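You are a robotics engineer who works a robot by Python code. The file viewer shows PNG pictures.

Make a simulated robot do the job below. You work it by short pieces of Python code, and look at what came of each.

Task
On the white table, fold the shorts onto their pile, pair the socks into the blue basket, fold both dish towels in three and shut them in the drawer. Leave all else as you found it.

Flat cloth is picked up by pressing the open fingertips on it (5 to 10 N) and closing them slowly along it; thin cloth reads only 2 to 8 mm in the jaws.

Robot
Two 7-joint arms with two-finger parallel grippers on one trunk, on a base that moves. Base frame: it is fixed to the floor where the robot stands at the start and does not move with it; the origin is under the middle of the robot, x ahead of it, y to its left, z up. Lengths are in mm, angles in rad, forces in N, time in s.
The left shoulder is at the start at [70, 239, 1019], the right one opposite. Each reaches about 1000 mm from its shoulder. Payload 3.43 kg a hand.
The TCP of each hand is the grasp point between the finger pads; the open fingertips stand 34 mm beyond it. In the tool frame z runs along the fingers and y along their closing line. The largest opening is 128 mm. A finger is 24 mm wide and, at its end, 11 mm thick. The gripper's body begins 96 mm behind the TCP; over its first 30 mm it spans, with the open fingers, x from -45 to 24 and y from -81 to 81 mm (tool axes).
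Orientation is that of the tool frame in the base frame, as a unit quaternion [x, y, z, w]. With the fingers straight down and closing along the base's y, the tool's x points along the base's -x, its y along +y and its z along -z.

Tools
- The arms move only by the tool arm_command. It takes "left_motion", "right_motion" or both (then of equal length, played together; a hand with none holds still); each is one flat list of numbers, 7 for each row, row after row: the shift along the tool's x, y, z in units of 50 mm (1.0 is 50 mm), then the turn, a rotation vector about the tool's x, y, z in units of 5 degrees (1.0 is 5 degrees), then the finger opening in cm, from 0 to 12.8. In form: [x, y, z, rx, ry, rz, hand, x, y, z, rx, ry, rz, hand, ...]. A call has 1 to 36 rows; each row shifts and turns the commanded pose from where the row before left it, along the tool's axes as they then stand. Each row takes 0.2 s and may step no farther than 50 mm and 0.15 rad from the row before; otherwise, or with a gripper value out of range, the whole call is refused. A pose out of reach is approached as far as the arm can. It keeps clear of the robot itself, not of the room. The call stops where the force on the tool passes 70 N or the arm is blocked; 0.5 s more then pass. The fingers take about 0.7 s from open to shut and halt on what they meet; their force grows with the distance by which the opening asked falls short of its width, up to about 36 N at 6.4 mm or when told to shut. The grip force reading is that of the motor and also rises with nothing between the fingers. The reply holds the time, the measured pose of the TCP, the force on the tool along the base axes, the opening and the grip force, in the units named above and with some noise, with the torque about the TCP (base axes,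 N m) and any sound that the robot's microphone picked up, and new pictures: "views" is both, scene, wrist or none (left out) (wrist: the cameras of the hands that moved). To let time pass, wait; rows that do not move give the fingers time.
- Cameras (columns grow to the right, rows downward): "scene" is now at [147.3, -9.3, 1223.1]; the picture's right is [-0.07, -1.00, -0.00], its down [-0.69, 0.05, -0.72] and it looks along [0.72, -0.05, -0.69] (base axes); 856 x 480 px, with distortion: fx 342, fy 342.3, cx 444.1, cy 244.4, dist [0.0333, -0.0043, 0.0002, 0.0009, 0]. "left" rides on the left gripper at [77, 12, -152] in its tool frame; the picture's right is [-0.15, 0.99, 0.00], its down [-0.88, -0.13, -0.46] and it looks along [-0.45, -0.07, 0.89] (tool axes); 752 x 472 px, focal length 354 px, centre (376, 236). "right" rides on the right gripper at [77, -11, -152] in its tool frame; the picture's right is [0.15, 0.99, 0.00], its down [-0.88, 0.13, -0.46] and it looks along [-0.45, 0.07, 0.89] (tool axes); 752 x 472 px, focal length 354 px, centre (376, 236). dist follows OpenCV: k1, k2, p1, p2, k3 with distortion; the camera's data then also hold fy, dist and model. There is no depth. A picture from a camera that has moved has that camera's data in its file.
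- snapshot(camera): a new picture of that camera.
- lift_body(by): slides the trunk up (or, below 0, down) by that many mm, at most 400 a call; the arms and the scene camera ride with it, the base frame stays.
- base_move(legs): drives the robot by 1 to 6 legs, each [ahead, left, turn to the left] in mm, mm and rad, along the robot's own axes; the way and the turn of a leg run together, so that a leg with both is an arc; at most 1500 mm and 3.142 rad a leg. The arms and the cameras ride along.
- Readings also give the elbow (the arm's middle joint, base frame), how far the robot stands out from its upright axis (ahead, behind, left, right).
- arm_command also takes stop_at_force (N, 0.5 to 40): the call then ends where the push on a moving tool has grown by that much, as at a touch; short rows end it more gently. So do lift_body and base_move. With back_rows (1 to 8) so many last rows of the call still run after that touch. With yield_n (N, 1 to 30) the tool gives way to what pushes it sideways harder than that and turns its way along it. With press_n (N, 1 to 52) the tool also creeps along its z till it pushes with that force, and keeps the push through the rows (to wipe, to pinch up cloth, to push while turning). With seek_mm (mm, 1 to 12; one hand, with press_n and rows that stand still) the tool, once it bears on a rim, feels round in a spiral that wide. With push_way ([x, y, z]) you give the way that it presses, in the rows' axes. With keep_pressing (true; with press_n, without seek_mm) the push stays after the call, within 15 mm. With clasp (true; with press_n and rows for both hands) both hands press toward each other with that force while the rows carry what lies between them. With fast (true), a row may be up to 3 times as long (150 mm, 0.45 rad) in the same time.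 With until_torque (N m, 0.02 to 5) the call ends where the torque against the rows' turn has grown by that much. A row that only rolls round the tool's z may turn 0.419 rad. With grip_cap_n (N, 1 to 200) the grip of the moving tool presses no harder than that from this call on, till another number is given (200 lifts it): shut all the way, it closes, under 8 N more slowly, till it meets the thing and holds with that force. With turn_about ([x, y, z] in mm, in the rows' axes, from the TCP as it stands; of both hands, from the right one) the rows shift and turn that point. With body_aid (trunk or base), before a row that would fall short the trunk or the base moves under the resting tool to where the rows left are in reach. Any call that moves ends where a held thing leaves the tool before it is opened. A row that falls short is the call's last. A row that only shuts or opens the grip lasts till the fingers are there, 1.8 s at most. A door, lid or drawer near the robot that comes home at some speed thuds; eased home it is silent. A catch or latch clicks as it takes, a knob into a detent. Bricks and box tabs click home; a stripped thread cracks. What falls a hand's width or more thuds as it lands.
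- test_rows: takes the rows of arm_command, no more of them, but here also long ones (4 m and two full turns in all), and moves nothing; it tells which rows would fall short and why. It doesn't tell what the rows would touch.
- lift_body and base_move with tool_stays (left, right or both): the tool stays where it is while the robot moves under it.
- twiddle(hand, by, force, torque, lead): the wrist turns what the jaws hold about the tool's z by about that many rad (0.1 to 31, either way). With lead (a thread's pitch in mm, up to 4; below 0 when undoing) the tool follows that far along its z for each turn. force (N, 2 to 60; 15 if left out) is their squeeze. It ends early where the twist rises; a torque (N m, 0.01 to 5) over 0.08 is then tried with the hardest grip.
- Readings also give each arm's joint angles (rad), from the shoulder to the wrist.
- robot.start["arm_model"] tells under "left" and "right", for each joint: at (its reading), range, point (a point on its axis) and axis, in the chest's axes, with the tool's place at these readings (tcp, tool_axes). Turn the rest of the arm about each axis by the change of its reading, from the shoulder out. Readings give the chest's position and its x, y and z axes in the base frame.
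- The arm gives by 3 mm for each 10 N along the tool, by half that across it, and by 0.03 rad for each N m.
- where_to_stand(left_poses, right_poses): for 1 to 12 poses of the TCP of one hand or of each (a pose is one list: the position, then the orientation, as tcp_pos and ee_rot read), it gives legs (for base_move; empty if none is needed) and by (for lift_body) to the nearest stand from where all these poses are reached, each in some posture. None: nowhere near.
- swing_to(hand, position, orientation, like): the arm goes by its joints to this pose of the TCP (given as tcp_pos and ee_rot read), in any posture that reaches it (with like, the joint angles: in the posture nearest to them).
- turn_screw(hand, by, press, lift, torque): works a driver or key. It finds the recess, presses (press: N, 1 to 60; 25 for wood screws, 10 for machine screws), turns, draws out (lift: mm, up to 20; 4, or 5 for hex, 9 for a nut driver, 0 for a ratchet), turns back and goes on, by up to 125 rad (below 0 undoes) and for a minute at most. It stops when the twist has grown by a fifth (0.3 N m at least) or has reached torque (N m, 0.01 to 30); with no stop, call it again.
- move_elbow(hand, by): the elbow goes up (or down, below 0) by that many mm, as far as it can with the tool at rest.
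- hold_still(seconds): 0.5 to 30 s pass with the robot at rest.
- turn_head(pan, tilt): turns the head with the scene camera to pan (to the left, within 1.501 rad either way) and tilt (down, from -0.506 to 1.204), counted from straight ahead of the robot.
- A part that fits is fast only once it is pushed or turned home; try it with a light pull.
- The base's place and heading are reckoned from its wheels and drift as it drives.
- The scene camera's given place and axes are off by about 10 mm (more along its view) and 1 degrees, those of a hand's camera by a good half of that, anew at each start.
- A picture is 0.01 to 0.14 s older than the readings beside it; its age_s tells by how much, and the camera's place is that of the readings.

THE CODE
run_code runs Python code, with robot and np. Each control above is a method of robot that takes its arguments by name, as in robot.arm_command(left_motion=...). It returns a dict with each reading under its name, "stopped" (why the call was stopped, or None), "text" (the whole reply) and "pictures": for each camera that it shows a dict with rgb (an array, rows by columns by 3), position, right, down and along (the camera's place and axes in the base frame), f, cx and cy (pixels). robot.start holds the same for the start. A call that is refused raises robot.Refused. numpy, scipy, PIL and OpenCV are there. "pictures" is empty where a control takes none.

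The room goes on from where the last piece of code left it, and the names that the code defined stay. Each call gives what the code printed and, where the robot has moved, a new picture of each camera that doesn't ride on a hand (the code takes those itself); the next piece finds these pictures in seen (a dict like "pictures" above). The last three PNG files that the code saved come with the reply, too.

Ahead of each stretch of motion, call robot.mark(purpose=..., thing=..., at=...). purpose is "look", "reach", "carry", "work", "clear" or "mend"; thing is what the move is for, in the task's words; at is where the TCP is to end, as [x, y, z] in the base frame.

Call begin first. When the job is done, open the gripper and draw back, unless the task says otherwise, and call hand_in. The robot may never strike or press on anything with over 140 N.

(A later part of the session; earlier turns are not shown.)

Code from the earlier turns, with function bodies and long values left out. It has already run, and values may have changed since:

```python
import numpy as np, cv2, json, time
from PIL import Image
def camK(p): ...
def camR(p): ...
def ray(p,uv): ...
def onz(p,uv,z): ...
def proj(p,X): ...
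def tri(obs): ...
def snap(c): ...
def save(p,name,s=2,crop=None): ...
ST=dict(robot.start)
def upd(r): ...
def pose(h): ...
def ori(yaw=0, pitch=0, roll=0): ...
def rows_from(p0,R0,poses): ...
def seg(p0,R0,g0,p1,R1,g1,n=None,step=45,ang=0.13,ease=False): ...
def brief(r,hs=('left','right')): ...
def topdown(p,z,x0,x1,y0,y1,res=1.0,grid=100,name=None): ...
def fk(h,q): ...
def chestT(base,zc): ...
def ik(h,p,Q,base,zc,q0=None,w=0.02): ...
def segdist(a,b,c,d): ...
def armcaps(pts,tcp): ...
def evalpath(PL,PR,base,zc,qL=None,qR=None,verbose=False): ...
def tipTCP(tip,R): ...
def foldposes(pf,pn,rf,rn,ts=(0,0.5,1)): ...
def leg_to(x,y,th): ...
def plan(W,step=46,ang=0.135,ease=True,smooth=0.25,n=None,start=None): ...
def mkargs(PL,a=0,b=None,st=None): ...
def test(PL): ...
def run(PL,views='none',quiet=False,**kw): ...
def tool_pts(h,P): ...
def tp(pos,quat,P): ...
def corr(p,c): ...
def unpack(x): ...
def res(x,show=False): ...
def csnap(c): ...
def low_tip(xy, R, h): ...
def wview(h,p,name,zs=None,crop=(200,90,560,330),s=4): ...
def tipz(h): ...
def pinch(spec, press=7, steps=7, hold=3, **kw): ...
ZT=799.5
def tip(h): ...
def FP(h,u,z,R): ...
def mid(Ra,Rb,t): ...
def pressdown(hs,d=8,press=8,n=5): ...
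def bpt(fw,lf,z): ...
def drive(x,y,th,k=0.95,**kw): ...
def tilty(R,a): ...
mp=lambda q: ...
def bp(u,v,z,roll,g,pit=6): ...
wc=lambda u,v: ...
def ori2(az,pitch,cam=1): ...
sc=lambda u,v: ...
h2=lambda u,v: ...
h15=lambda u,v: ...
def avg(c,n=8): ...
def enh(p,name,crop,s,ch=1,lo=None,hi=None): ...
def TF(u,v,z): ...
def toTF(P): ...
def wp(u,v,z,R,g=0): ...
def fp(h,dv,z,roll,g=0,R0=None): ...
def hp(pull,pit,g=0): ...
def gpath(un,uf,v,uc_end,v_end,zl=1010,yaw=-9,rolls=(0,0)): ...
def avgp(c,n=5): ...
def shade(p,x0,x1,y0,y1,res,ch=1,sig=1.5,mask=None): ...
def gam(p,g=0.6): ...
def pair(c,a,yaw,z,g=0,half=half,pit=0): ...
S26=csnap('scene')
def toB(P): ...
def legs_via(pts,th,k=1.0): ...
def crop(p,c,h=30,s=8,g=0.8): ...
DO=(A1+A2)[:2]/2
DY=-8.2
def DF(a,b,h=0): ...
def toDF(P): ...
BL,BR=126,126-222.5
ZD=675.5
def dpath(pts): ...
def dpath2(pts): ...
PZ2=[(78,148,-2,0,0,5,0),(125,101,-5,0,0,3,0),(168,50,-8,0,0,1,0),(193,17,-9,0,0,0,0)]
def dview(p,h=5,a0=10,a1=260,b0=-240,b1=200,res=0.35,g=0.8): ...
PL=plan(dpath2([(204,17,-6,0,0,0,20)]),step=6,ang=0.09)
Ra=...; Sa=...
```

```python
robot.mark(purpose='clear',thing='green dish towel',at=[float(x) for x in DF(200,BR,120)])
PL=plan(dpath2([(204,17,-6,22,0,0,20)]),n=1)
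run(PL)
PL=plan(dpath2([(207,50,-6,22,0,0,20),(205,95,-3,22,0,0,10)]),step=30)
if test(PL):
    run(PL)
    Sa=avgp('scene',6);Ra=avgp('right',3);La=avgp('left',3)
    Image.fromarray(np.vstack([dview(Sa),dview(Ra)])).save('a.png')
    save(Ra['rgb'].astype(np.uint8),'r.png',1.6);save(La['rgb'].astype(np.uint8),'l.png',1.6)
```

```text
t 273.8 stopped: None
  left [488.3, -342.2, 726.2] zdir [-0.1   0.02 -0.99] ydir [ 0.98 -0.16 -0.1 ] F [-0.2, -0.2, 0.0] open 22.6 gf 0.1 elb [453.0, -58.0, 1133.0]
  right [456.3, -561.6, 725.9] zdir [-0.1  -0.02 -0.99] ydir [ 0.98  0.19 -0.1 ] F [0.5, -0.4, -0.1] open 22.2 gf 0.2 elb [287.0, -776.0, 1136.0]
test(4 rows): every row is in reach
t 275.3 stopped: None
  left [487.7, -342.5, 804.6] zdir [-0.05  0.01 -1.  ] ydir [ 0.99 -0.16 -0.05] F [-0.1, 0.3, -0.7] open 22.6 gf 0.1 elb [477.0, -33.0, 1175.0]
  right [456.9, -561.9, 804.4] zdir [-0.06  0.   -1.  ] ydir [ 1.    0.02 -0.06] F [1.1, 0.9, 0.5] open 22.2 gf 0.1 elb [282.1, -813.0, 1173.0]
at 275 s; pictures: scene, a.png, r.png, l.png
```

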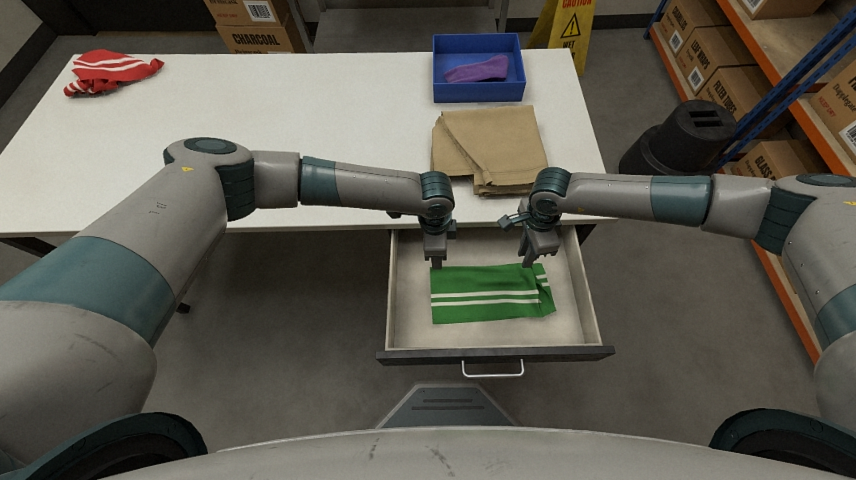

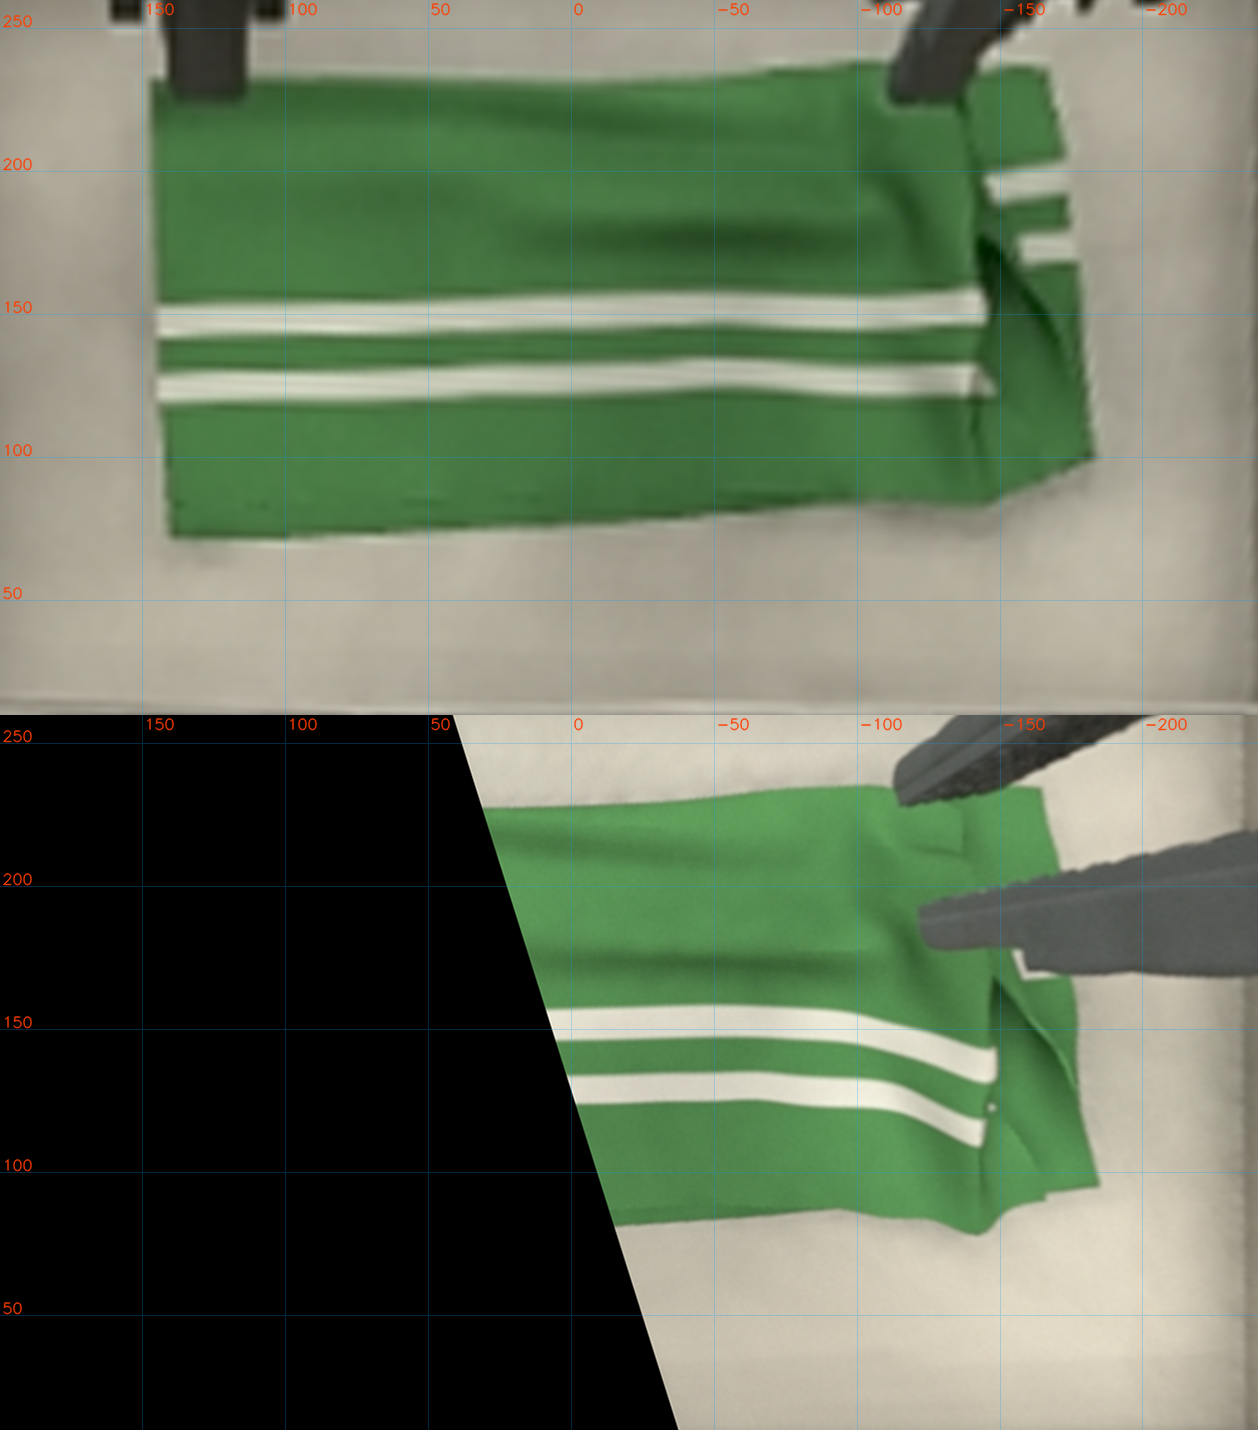

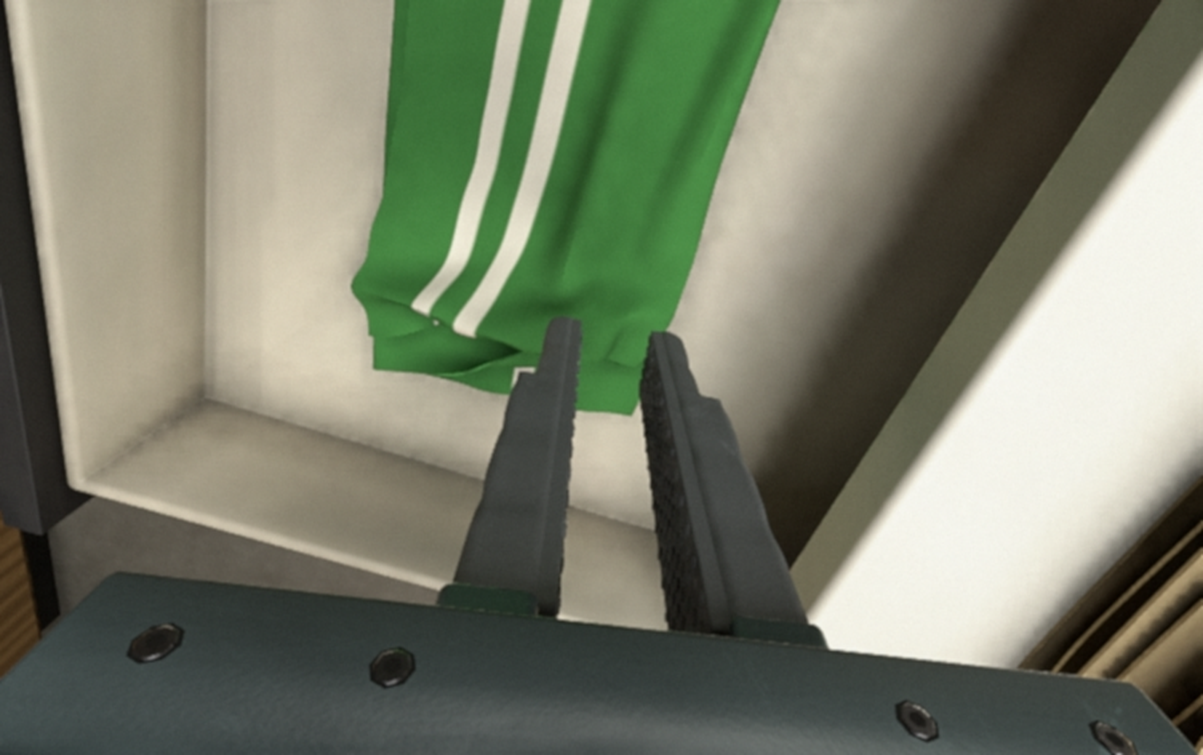

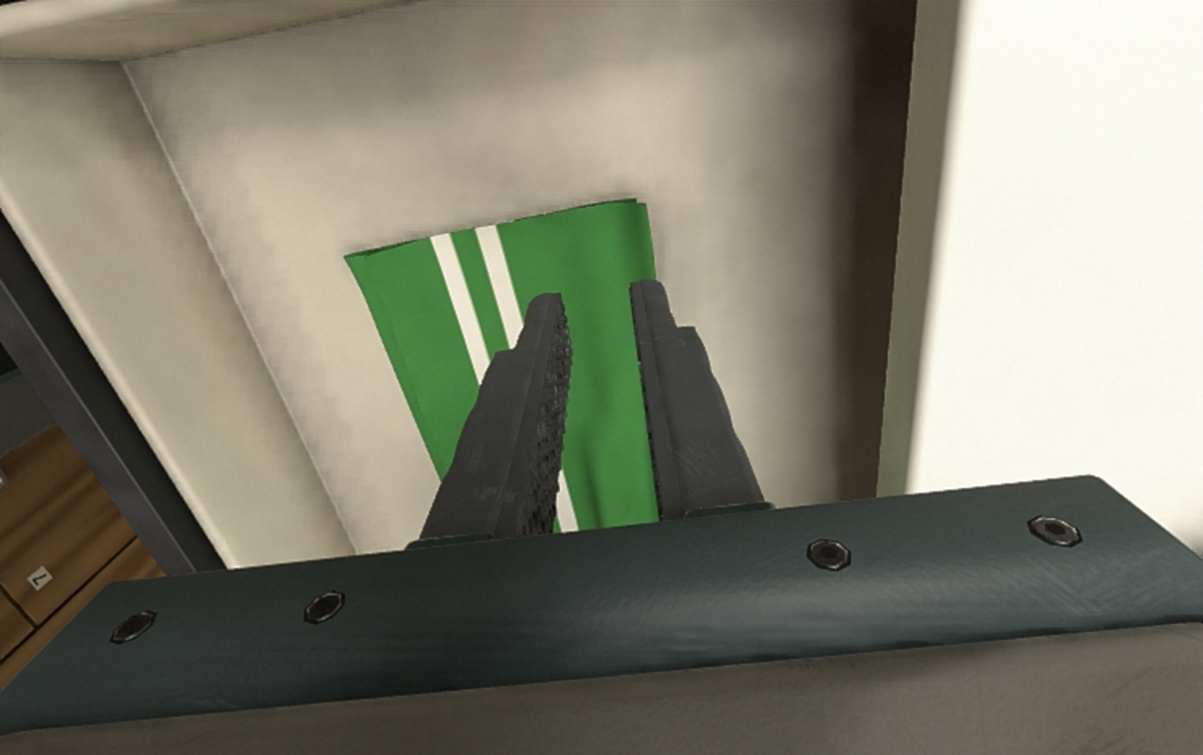

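```python
Rp=ori2(DY,0,1)
robot.mark(purpose='work',thing='green dish towel',at=[float(x) for x in DF(143,-134,40)])
PL=plan({'right':[(tipTCP(DF(150,-122,62),Rp),Rp,30),(tipTCP(DF(145,-126,36),Rp),Rp,30)]},step=35)
if test(PL):
    run(PL)
    PL=plan({'right':[(tipTCP(DF(143,-138,14),Rp),Rp,30),(tipTCP(DF(143,-140,-2),Rp),Rp,30)]},step=8,ease=False)
    r=run(PL,stop_at_force=5);print(toDF(tip('right')))
    PL=plan({'right':[(tipTCP(DF(143,-140,45),Rp),Rp,30),(tipTCP(DF(165,-125,120),Rp),Rp,30)]},step=40)
    robot.mark(purpose='clear',thing='green dish towel',at=[float(x) for x in PL['right'][-1][0]])
    run(PL)
    Sa=avgp('scene',6);Ra=avgp('right',3)
    Image.fromarray(np.vstack([dview(Sa),dview(Ra)])).save('a.png')
    save(Ra['rgb'].astype(np.uint8),'r.png',1.6)
```

```text
test(4 rows): every row is in reach
t 276.7 stopped: None
  right [390.4, -582.8, 745.9] zdir [ 0.01 -0.   -1.  ] ydir [ 0.99 -0.14  0.01] F [0.6, 0.0, 0.2] open 30.3 gf 0.0 elb [225.0, -834.0, 1141.0]
t 279.2 stopped: stopped in row 6 (right hand): the force on the tool changed by as much as was asked; the commanded pose now lies on the row's line, as far along as the tool got
  right [386.4, -596.2, 711.8] zdir [-0.  0. -1.] ydir [ 0.99 -0.14 -0.  ] F [0.6, 0.8, 2.7] open 30.3 gf 0.1 elb [218.0, -829.1, 1129.0]
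   ["stopped in row 6 (right hand): the force on the tool changed by as much as was asked; the commanded pose now lies on the row's line, as far along as the tool got"]
[ 142.81139409 -139.85393333    2.30013592]
t 280.7 stopped: None
  right [409.8, -585.3, 828.9] zdir [-0.  0. -1.] ydir [ 0.99 -0.14 -0.  ] F [0.5, 0.3, -0.8] open 30.3 gf 0.1 elb [235.0, -854.0, 1178.0]
at 281 s; pictures: scene, a.png, r.png
```

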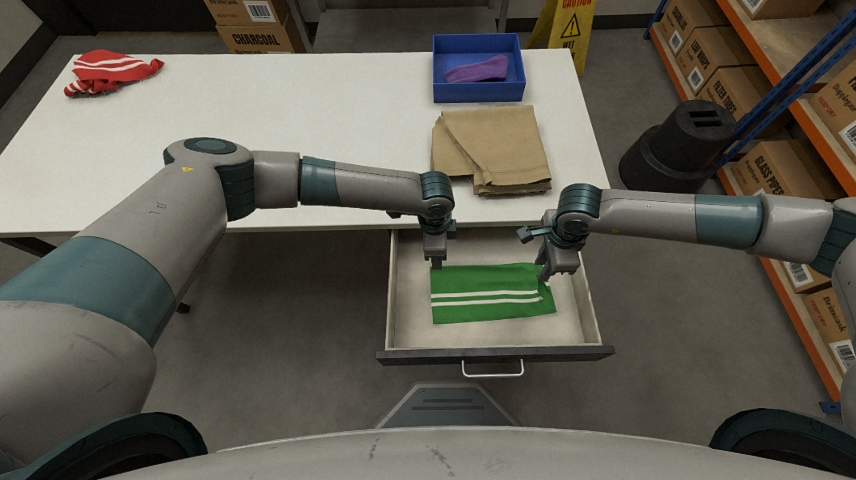

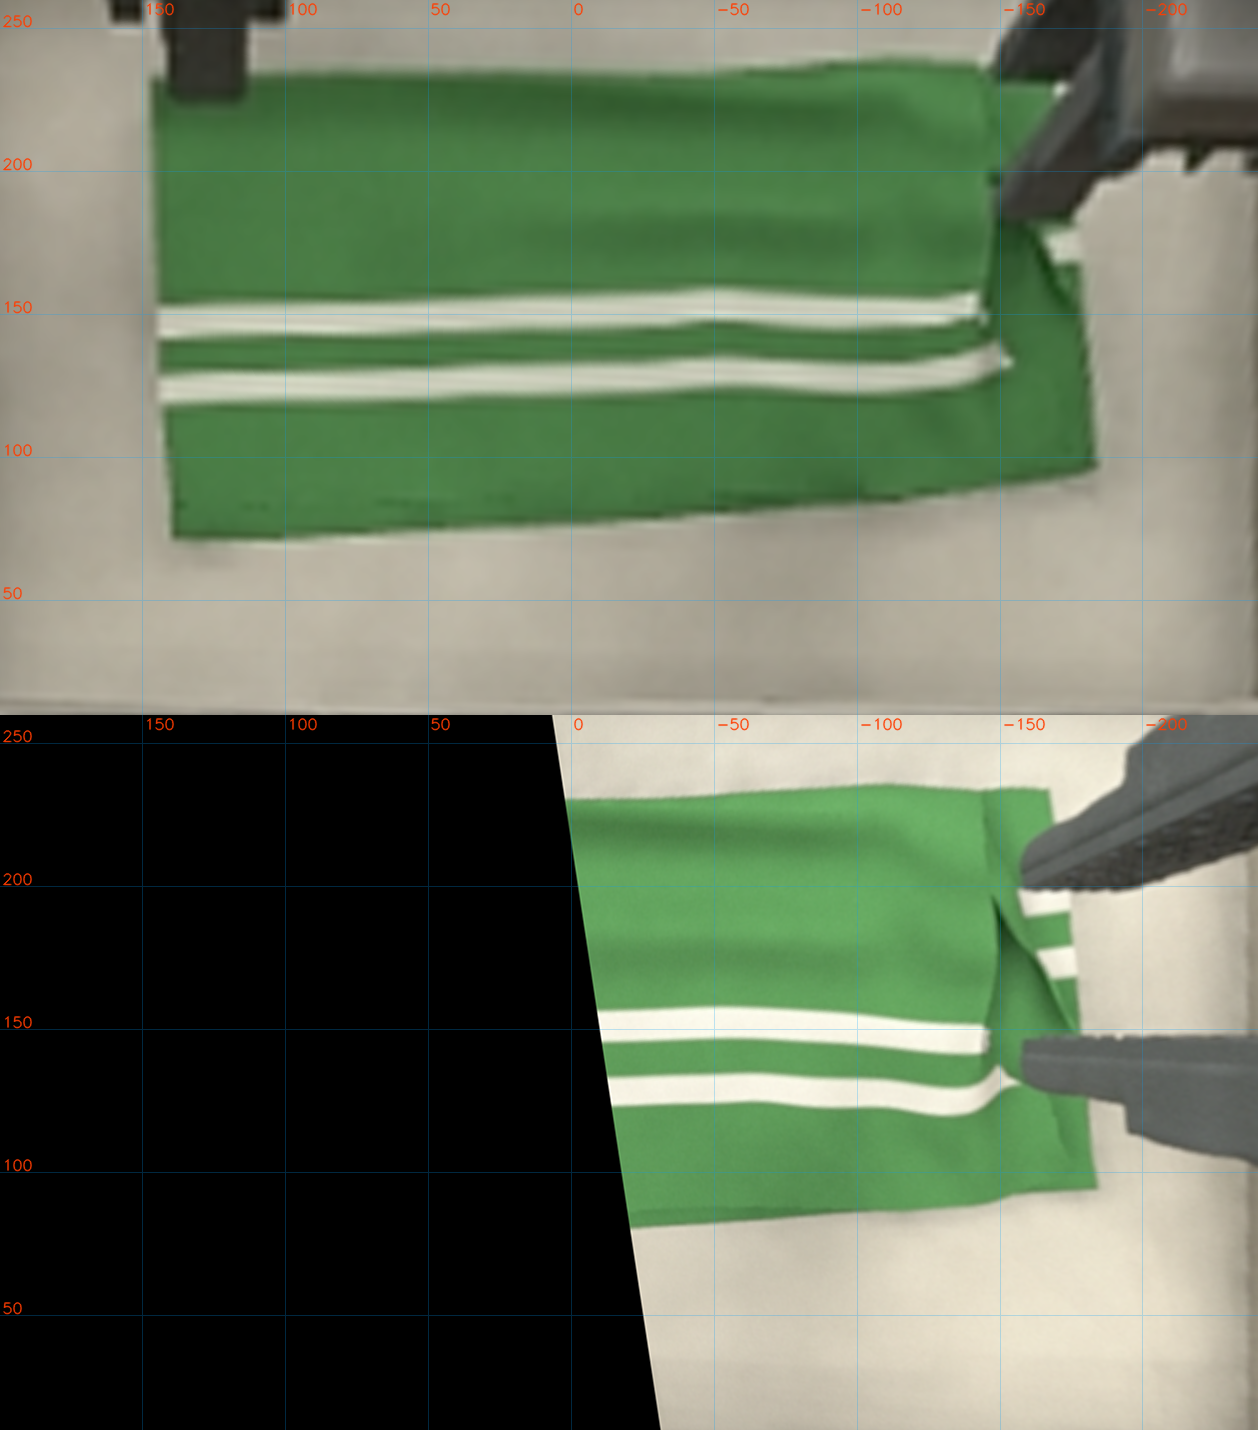

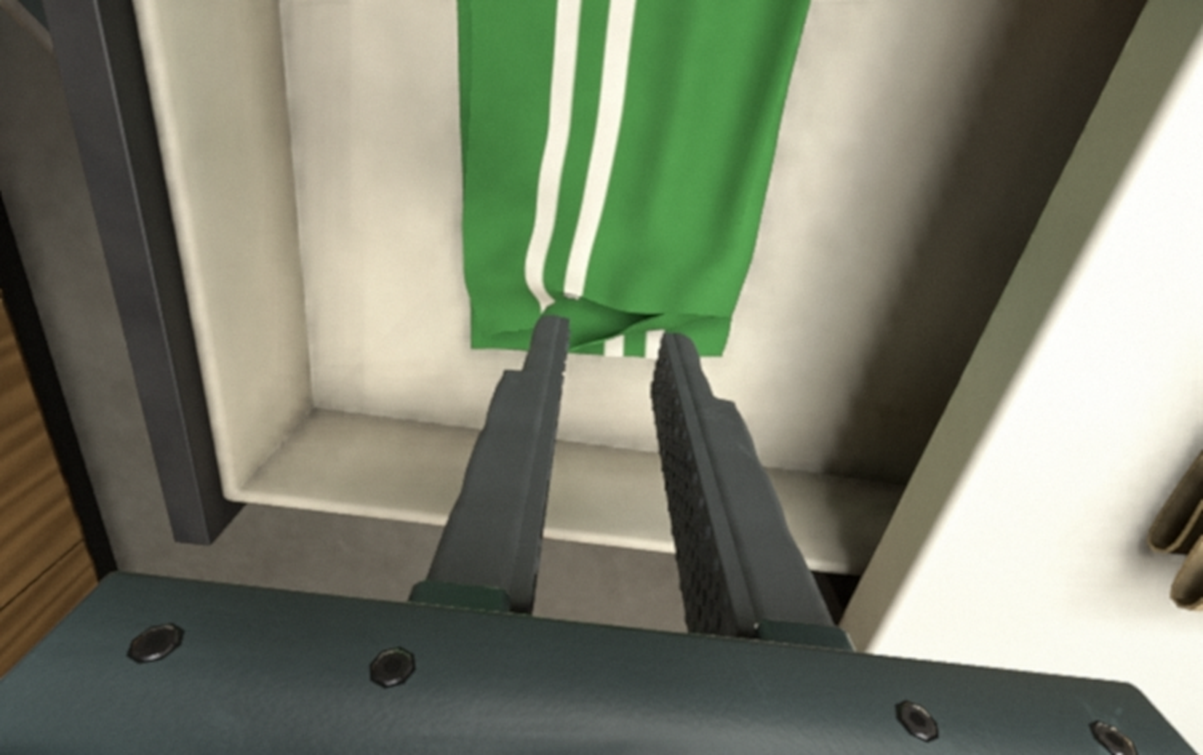

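```python
a=Image.fromarray(gam(S26,0.8)).crop((215,125,335,205)).resize((1200,800),Image.BICUBIC)
a.save('a.png')
b=Image.fromarray(gam(Sa,0.8)).crop((55,38,175,108)).resize((1200,700),Image.BICUBIC);b.save('b.png')
print(toTF(onz(S26,np.array([(226,192),(325,146),(265,137),(228,160),(280,180)]),ZT+10)).round())
```

```text
[[692. 425.]
 [848. 184.]
 [888. 363.]
 [803. 448.]
 [728. 291.]]
at 281 s; pictures: a.png, b.png
```

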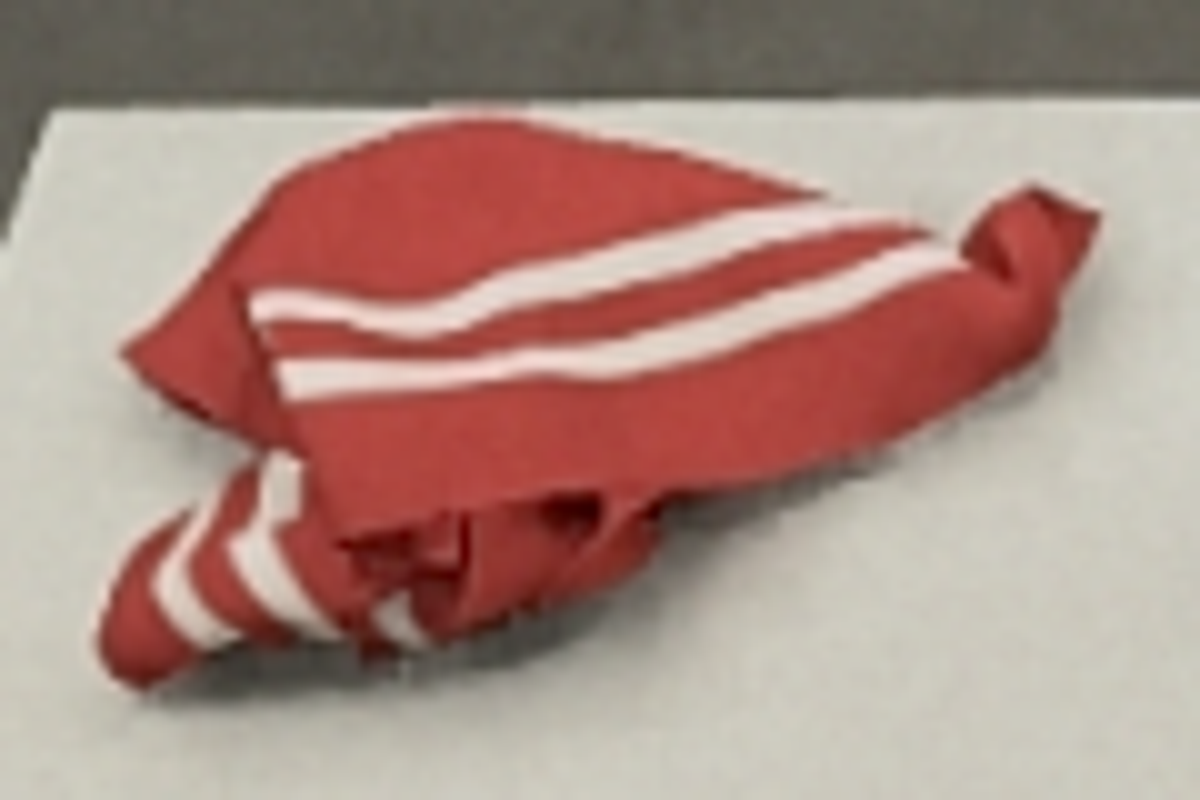

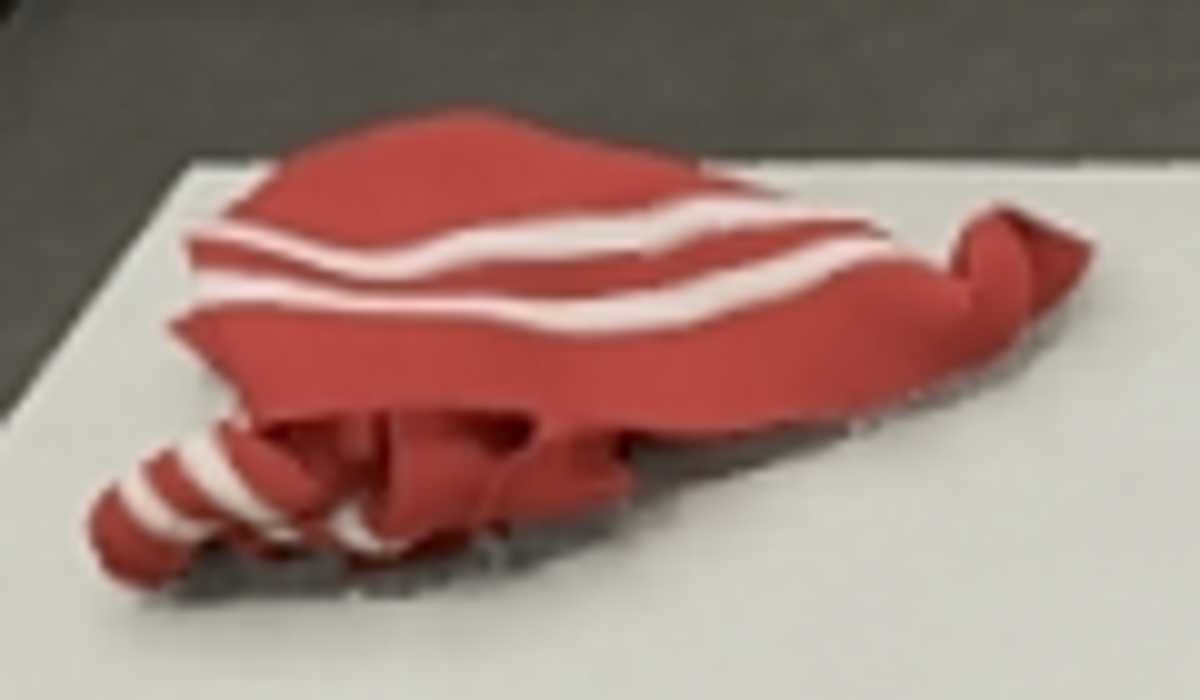

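```python
bt=np.degrees(ST['robot x, y, heading'][2])
g=TF(720,375,880)
robot.mark(purpose='reach',thing='red dish towel',at=[float(x) for x in g])
Rl=ori2(bt+5,22,1);Rr=ori2(bt+10,15,1)
W={'left':[(tipTCP(DF(205,135,190),ori2(DY,3,1)),ori2(DY,3,1),28),(tipTCP(bpt(570,270,970),Rl),Rl,40)],
   'right':[(tipTCP(DF(180,-120,200),ori2(DY,3,1)),ori2(DY,3,1),32),(tipTCP(bpt(560,-190,970),Rr),Rr,40)]}
PL=plan(W)
print(evalpath([(a,b) for a,b,c in PL['left']],[(a,b) for a,b,c in PL['right']],ST['robot x, y, heading'],1372))
if test(PL):
    run(PL)
    Lg=legs_via([TF(-345,-340,0),TF(-20,185,0)],np.radians(-7.6));print(Lg)
    r=upd(robot.base_move(legs=Lg));print(r['text'])
    S33=avgp('scene',6);L33=avgp('left',2);R33=avgp('right',2)
    save(gam(S33,1),'s.png',1.6);save(gam(L33,1),'l.png',1.6);save(gam(R33,1),'r.png',1.6)
```

```text
(np.float64(0.0), 255)
test(9 rows): every row is in reach
t 283.8 stopped: None
  left [583.4, -104.9, 1001.5] zdir [ 0.37 -0.03 -0.93] ydir [ 0.92 -0.06  0.38] F [-1.2, 1.1, -0.7] open 40.3 gf 0.1 elb [415.0, 219.0, 1314.0]
  right [506.0, -560.5, 1003.4] zdir [ 0.26  0.01 -0.97] ydir [0.97 0.02 0.26] F [0.4, 0.9, 0.2] open 40.3 gf 0.0 elb [280.0, -859.0, 1257.0]
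[[54.2631266456807, 387.45696829258355, 0.022354976848430963], [319.4844933827624, 528.3745437546736, 0.0]]
t: 289.1
left_tcp_pos: [1083.5, 773.7, 1000.6]
left_ee_rot: [0.713, 0.675, 0.129, 0.14]
left_wrist_force: [-0.1, 0.7, -1.1]
left_wrist_torque: [-0.1, -0.09, -0.04]
left_opening: 40.3
left_grip_force: 0.1
left_joint angles: [1.382, 0.946, -1.796, 2.173, 0.859, -1.267, -0.091]
left_elbow: [912.0, 1094.0, 1314.0]
right_tcp_pos: [1011.6, 317.6, 1002.9]
right_ee_rot: [0.691, 0.711, 0.093, 0.092]
right_wrist_force: [0.4, 1.9, 0.8]
right_wrist_torque: [-0.31, 0.11, -0.11]
right_opening: 40.3
right_grip_force: 0.0
right_joint angles: [1.204, 0.78, -1.515, 2.11, -2.143, 1.426, -0.394]
right_elbow: [789.0, 15.0, 1257.0]
trunk travel left (down, up): [-853.0, 87.0]
robot x, y, heading: [488.8, 582.2, -0.143]
stands out: [600.0, 300.0, 650.0, 580.0]
chest position: [498.9, 584.3, 1372.2]
chest axes: [[0.9893, -0.1461, -0.0049], [0.1461, 0.9893, -0.0023], [0.0052, 0.0016, 1.0]]
head pan, tilt: [0.002, 1.098]
at 289 s; pictures: scene, s.png, l.png, r.png
```

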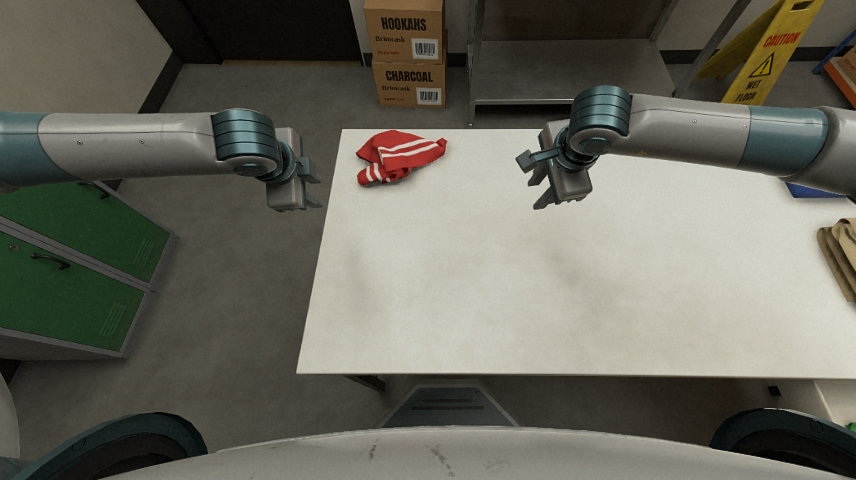

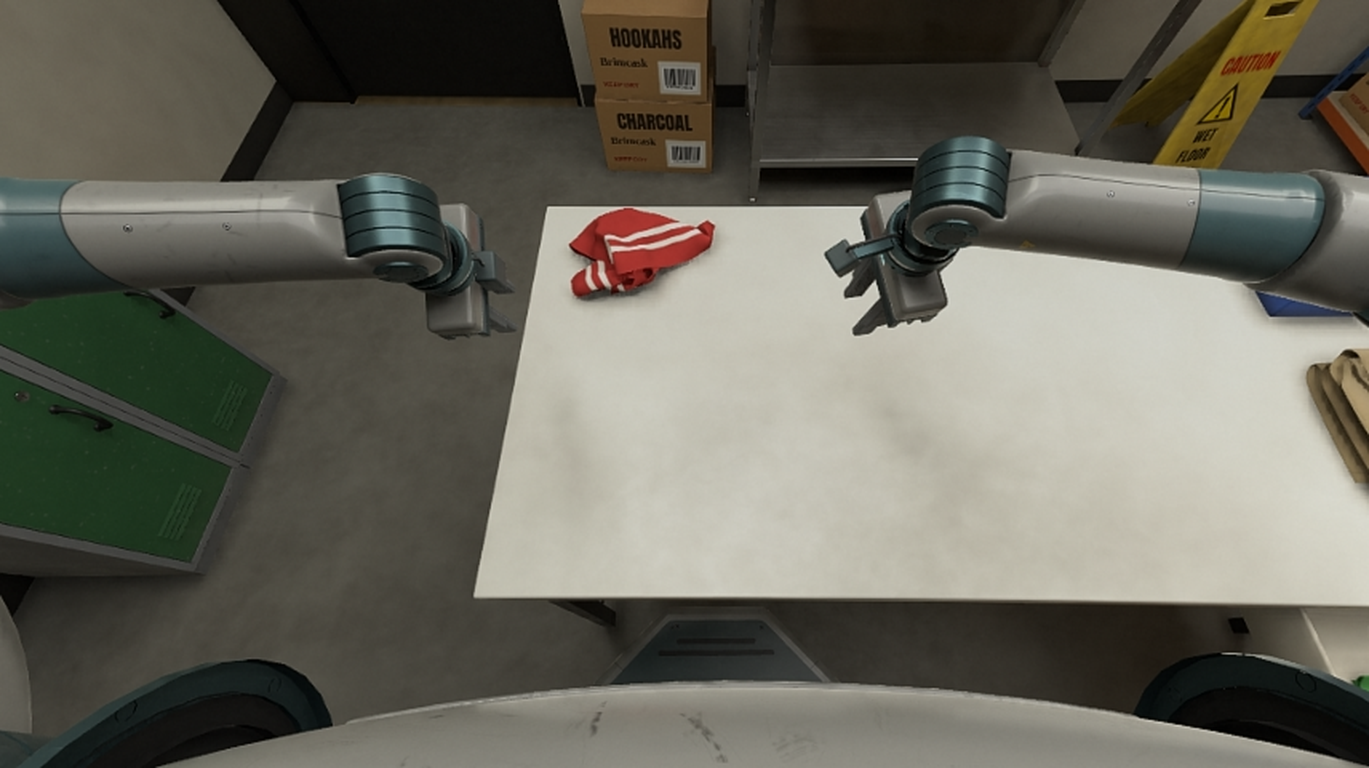

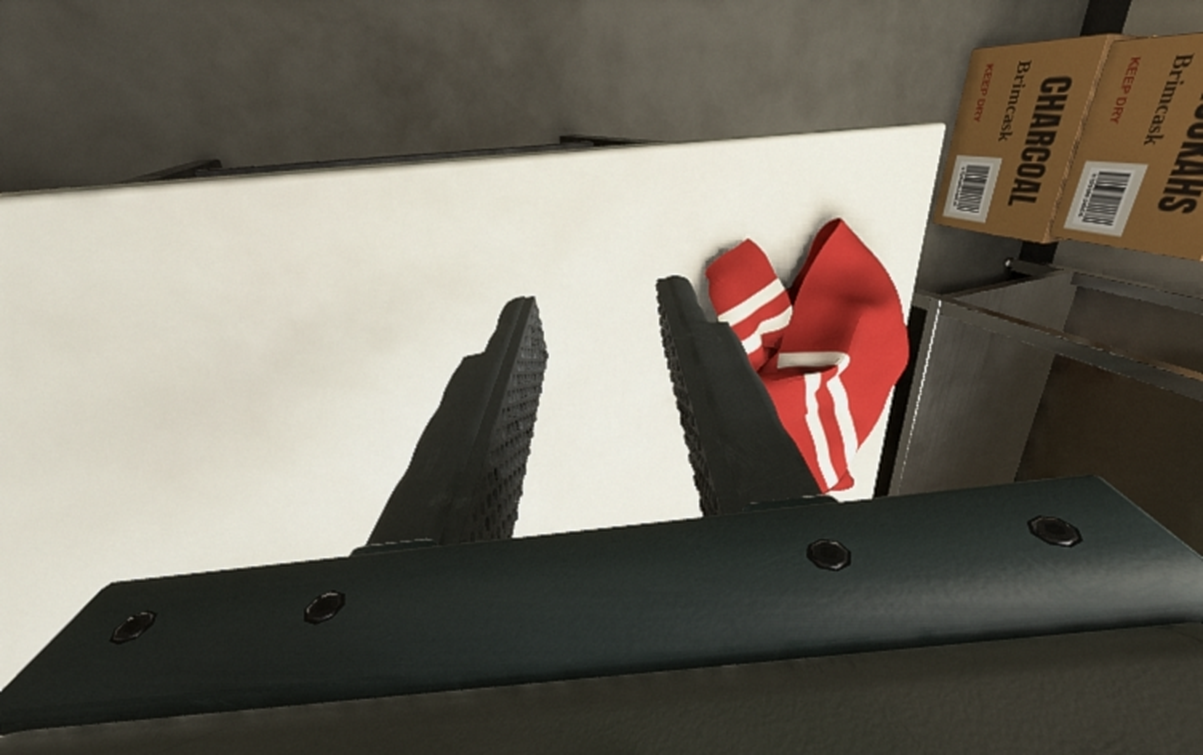

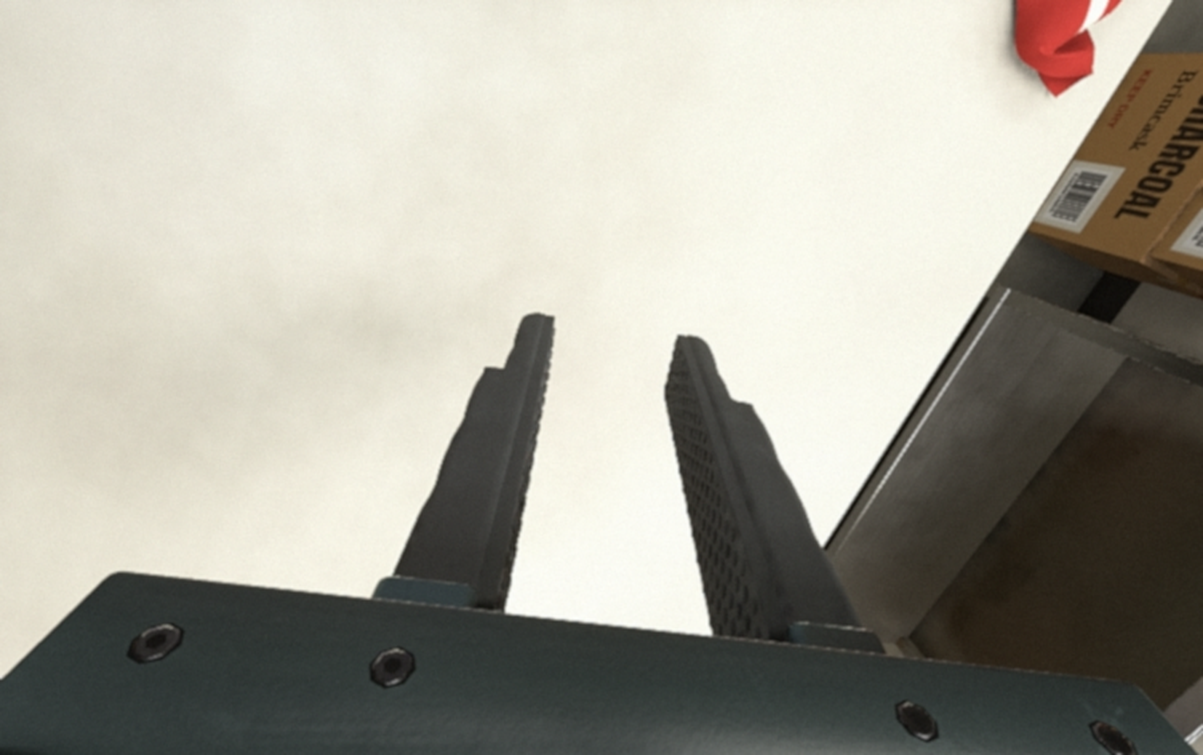

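```python
print('locker',toB(onz(S33,np.array([(203,572),(285,378),(248,467)])/1.6,0)))
print('table',toB(onz(S33,np.array([(474,597),(1360,605),(547,207),(860,207)])/1.6,ZT)))
Image.fromarray(gam(S33,0.8)).crop((345,120,465,200)).resize((1200,800),Image.BICUBIC).save('a.png')
Image.fromarray(gam(L33,0.9)).crop((430,125,590,325)).resize((960,1200),Image.BICUBIC).save('l.png')
Image.fromarray(gam(R33,1.0)).crop((620,0,720,80)).resize((1000,800),Image.BICUBIC).save('r.png')
```

```text
locker [[ 424.1 1372.8   -0. ]
 [1019.1 1366.     0. ]
 [ 719.7 1368.6    0. ]]
table [[ 238.6  317.9  799.5]
 [ 223.2 -806.   799.5]
 [ 932.6  311.   799.5]
 [ 924.8 -280.1  799.5]]
at 289 s; pictures: a.png, l.png, r.png
```

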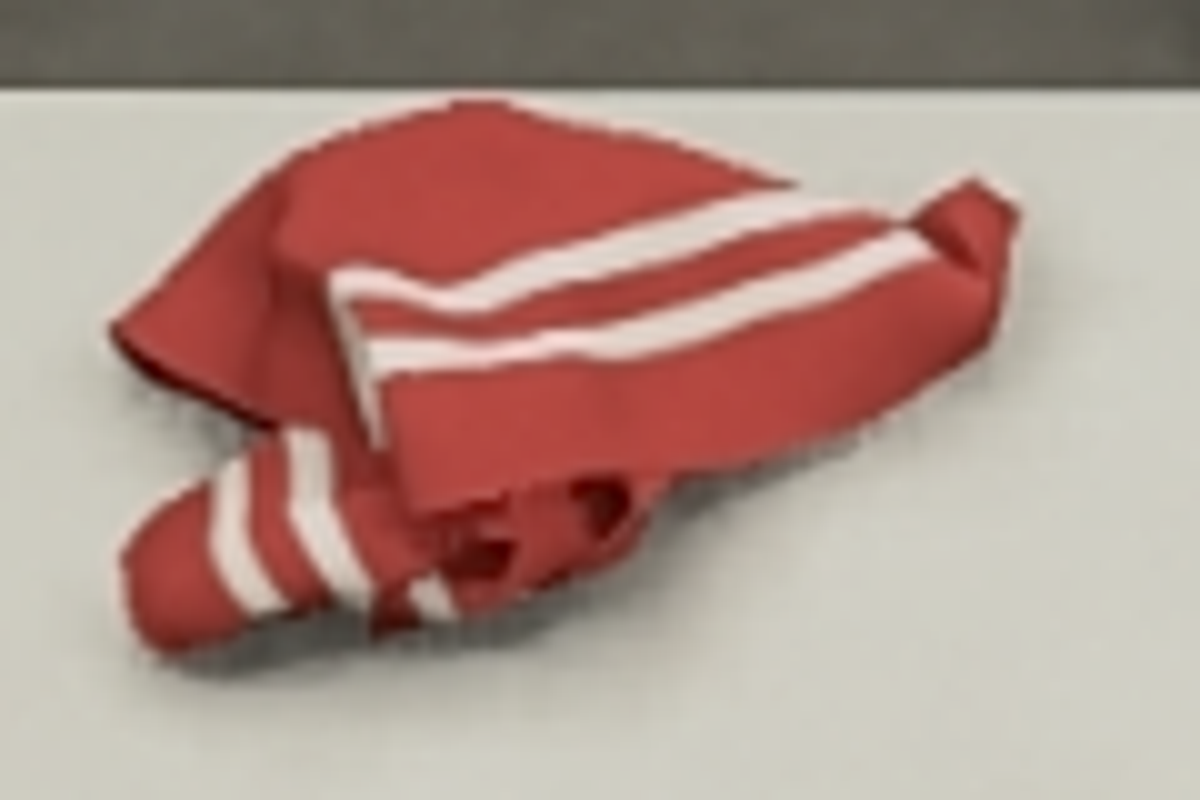

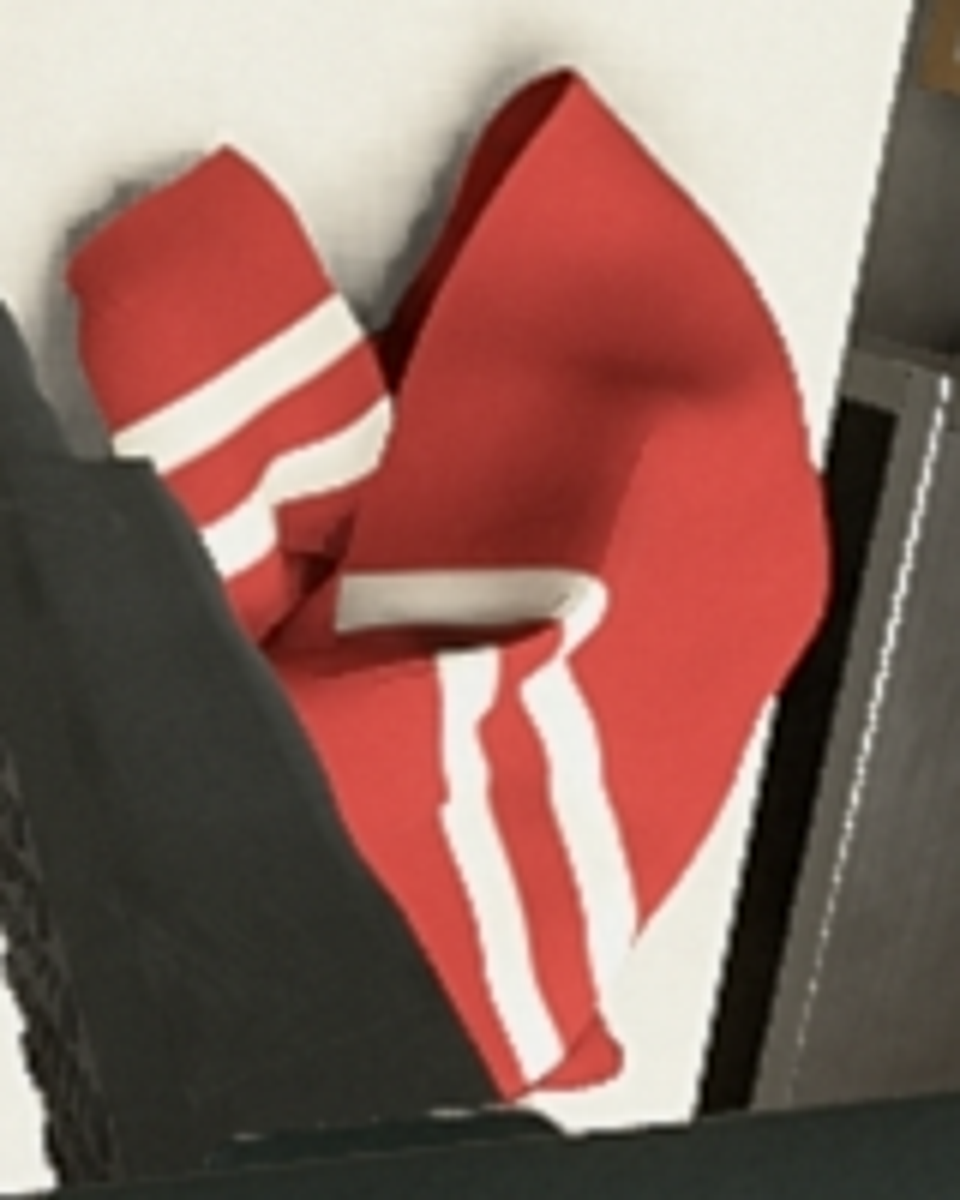

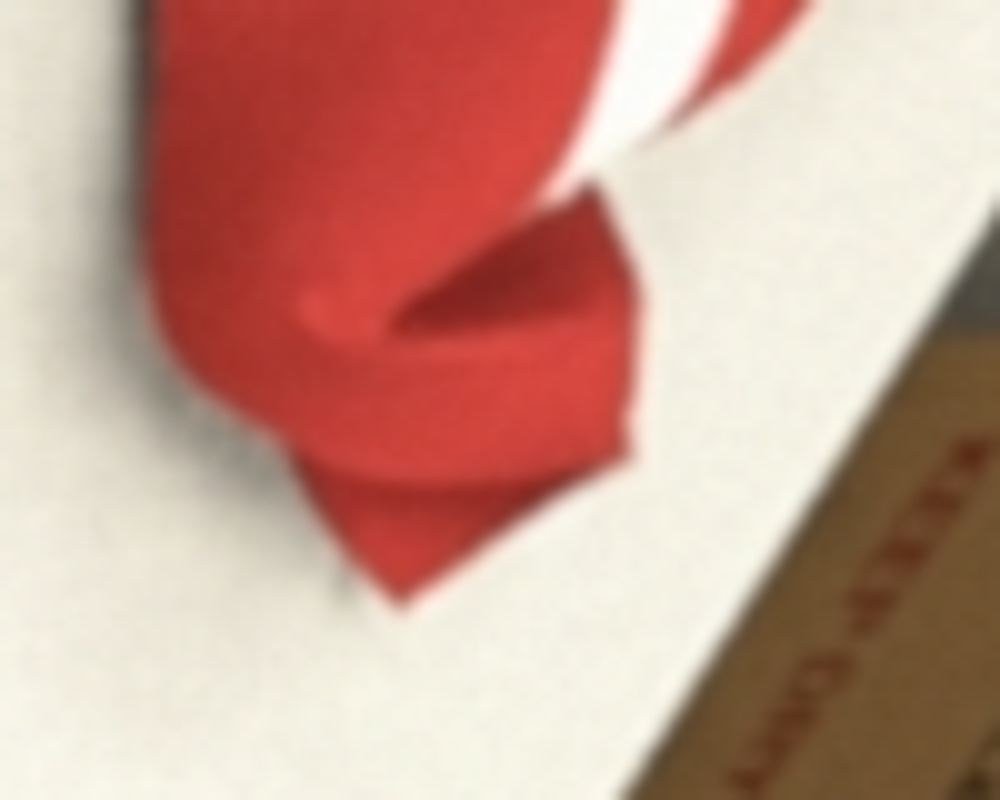

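```python
sc=lambda q:np.array(q)/10+[345,120]-0.5
rc=lambda q:np.array(q)/10+[620,0]-0.5
lc=lambda q:np.array(q)/6+[430,125]-0.5
for nm,a,b in [('tip',(1020,212),(402,608)),('ridge top',(975,178),(632,458)),('crease',(978,272),(392,325)),('ridge back',(915,215),(592,180)),('edge',(990,345),(170,350))]:
    X,e=tri([(S33,sc(a)),(R33,rc(b))]);print(nm,X,toB(X),e)
for nm,a,b in [('stripe end',(378,447),(338,600)),('left tip',(110,328),(572,68)),('roll corner',(122,560),(225,147)),('stripe knee',(335,275),(600,590))]:
    X,e=tri([(S33,sc(a)),(L33,lc(b))]);print(nm,X,toB(X),e)
```

```text
tip [1366.8  451.4  793.6] [[887.7  -4.3 793.6]] [1.5 1.5]
ridge top [1361.8  465.6  814.6] [[880.7   9.  814.6]] [1.4 1.4]
crease [1325.2  470.4  814.1] [[843.8   8.5 814.1]] [2.2 2.2]
ridge back [1347.5  486.2  812.4] [[863.6  27.4 812.4]] [5.1 5.1]
edge [1317.2  467.7  795.1] [[836.3   4.7 795.1]] [0.3 0.3]
stripe end [1259.9  642.3  844.8] [[754.7 169.4 844.8]] [2.1 2.1]
left tip [1342.3  717.2  813.6] [[825.5 255.3 813.6]] [2.3 2.3]
roll corner [1269.7  719.8  801.6] [[753.3 247.5 801.6]] [1.4 1.4]
stripe knee [1291.8  645.9  876.9] [[785.7 177.5 876.9]] [1.6 1.6]
at 289 s; pictures: none, as the robot has not moved
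```

```python
L33=avgp('left',6)
pg=dict(L33);pg['rgb']=gam(L33,0.75)
topdown(pg,ZT+8,1190,1400,590,790,res=0.2,grid=50,name='a.png')
Image.fromarray(gam(L33,0.7)).crop((435,140,505,230)).resize((980,1260),Image.LANCZOS).save('l.png')
```

```text
at 289 s; pictures: a.png, l.png
```

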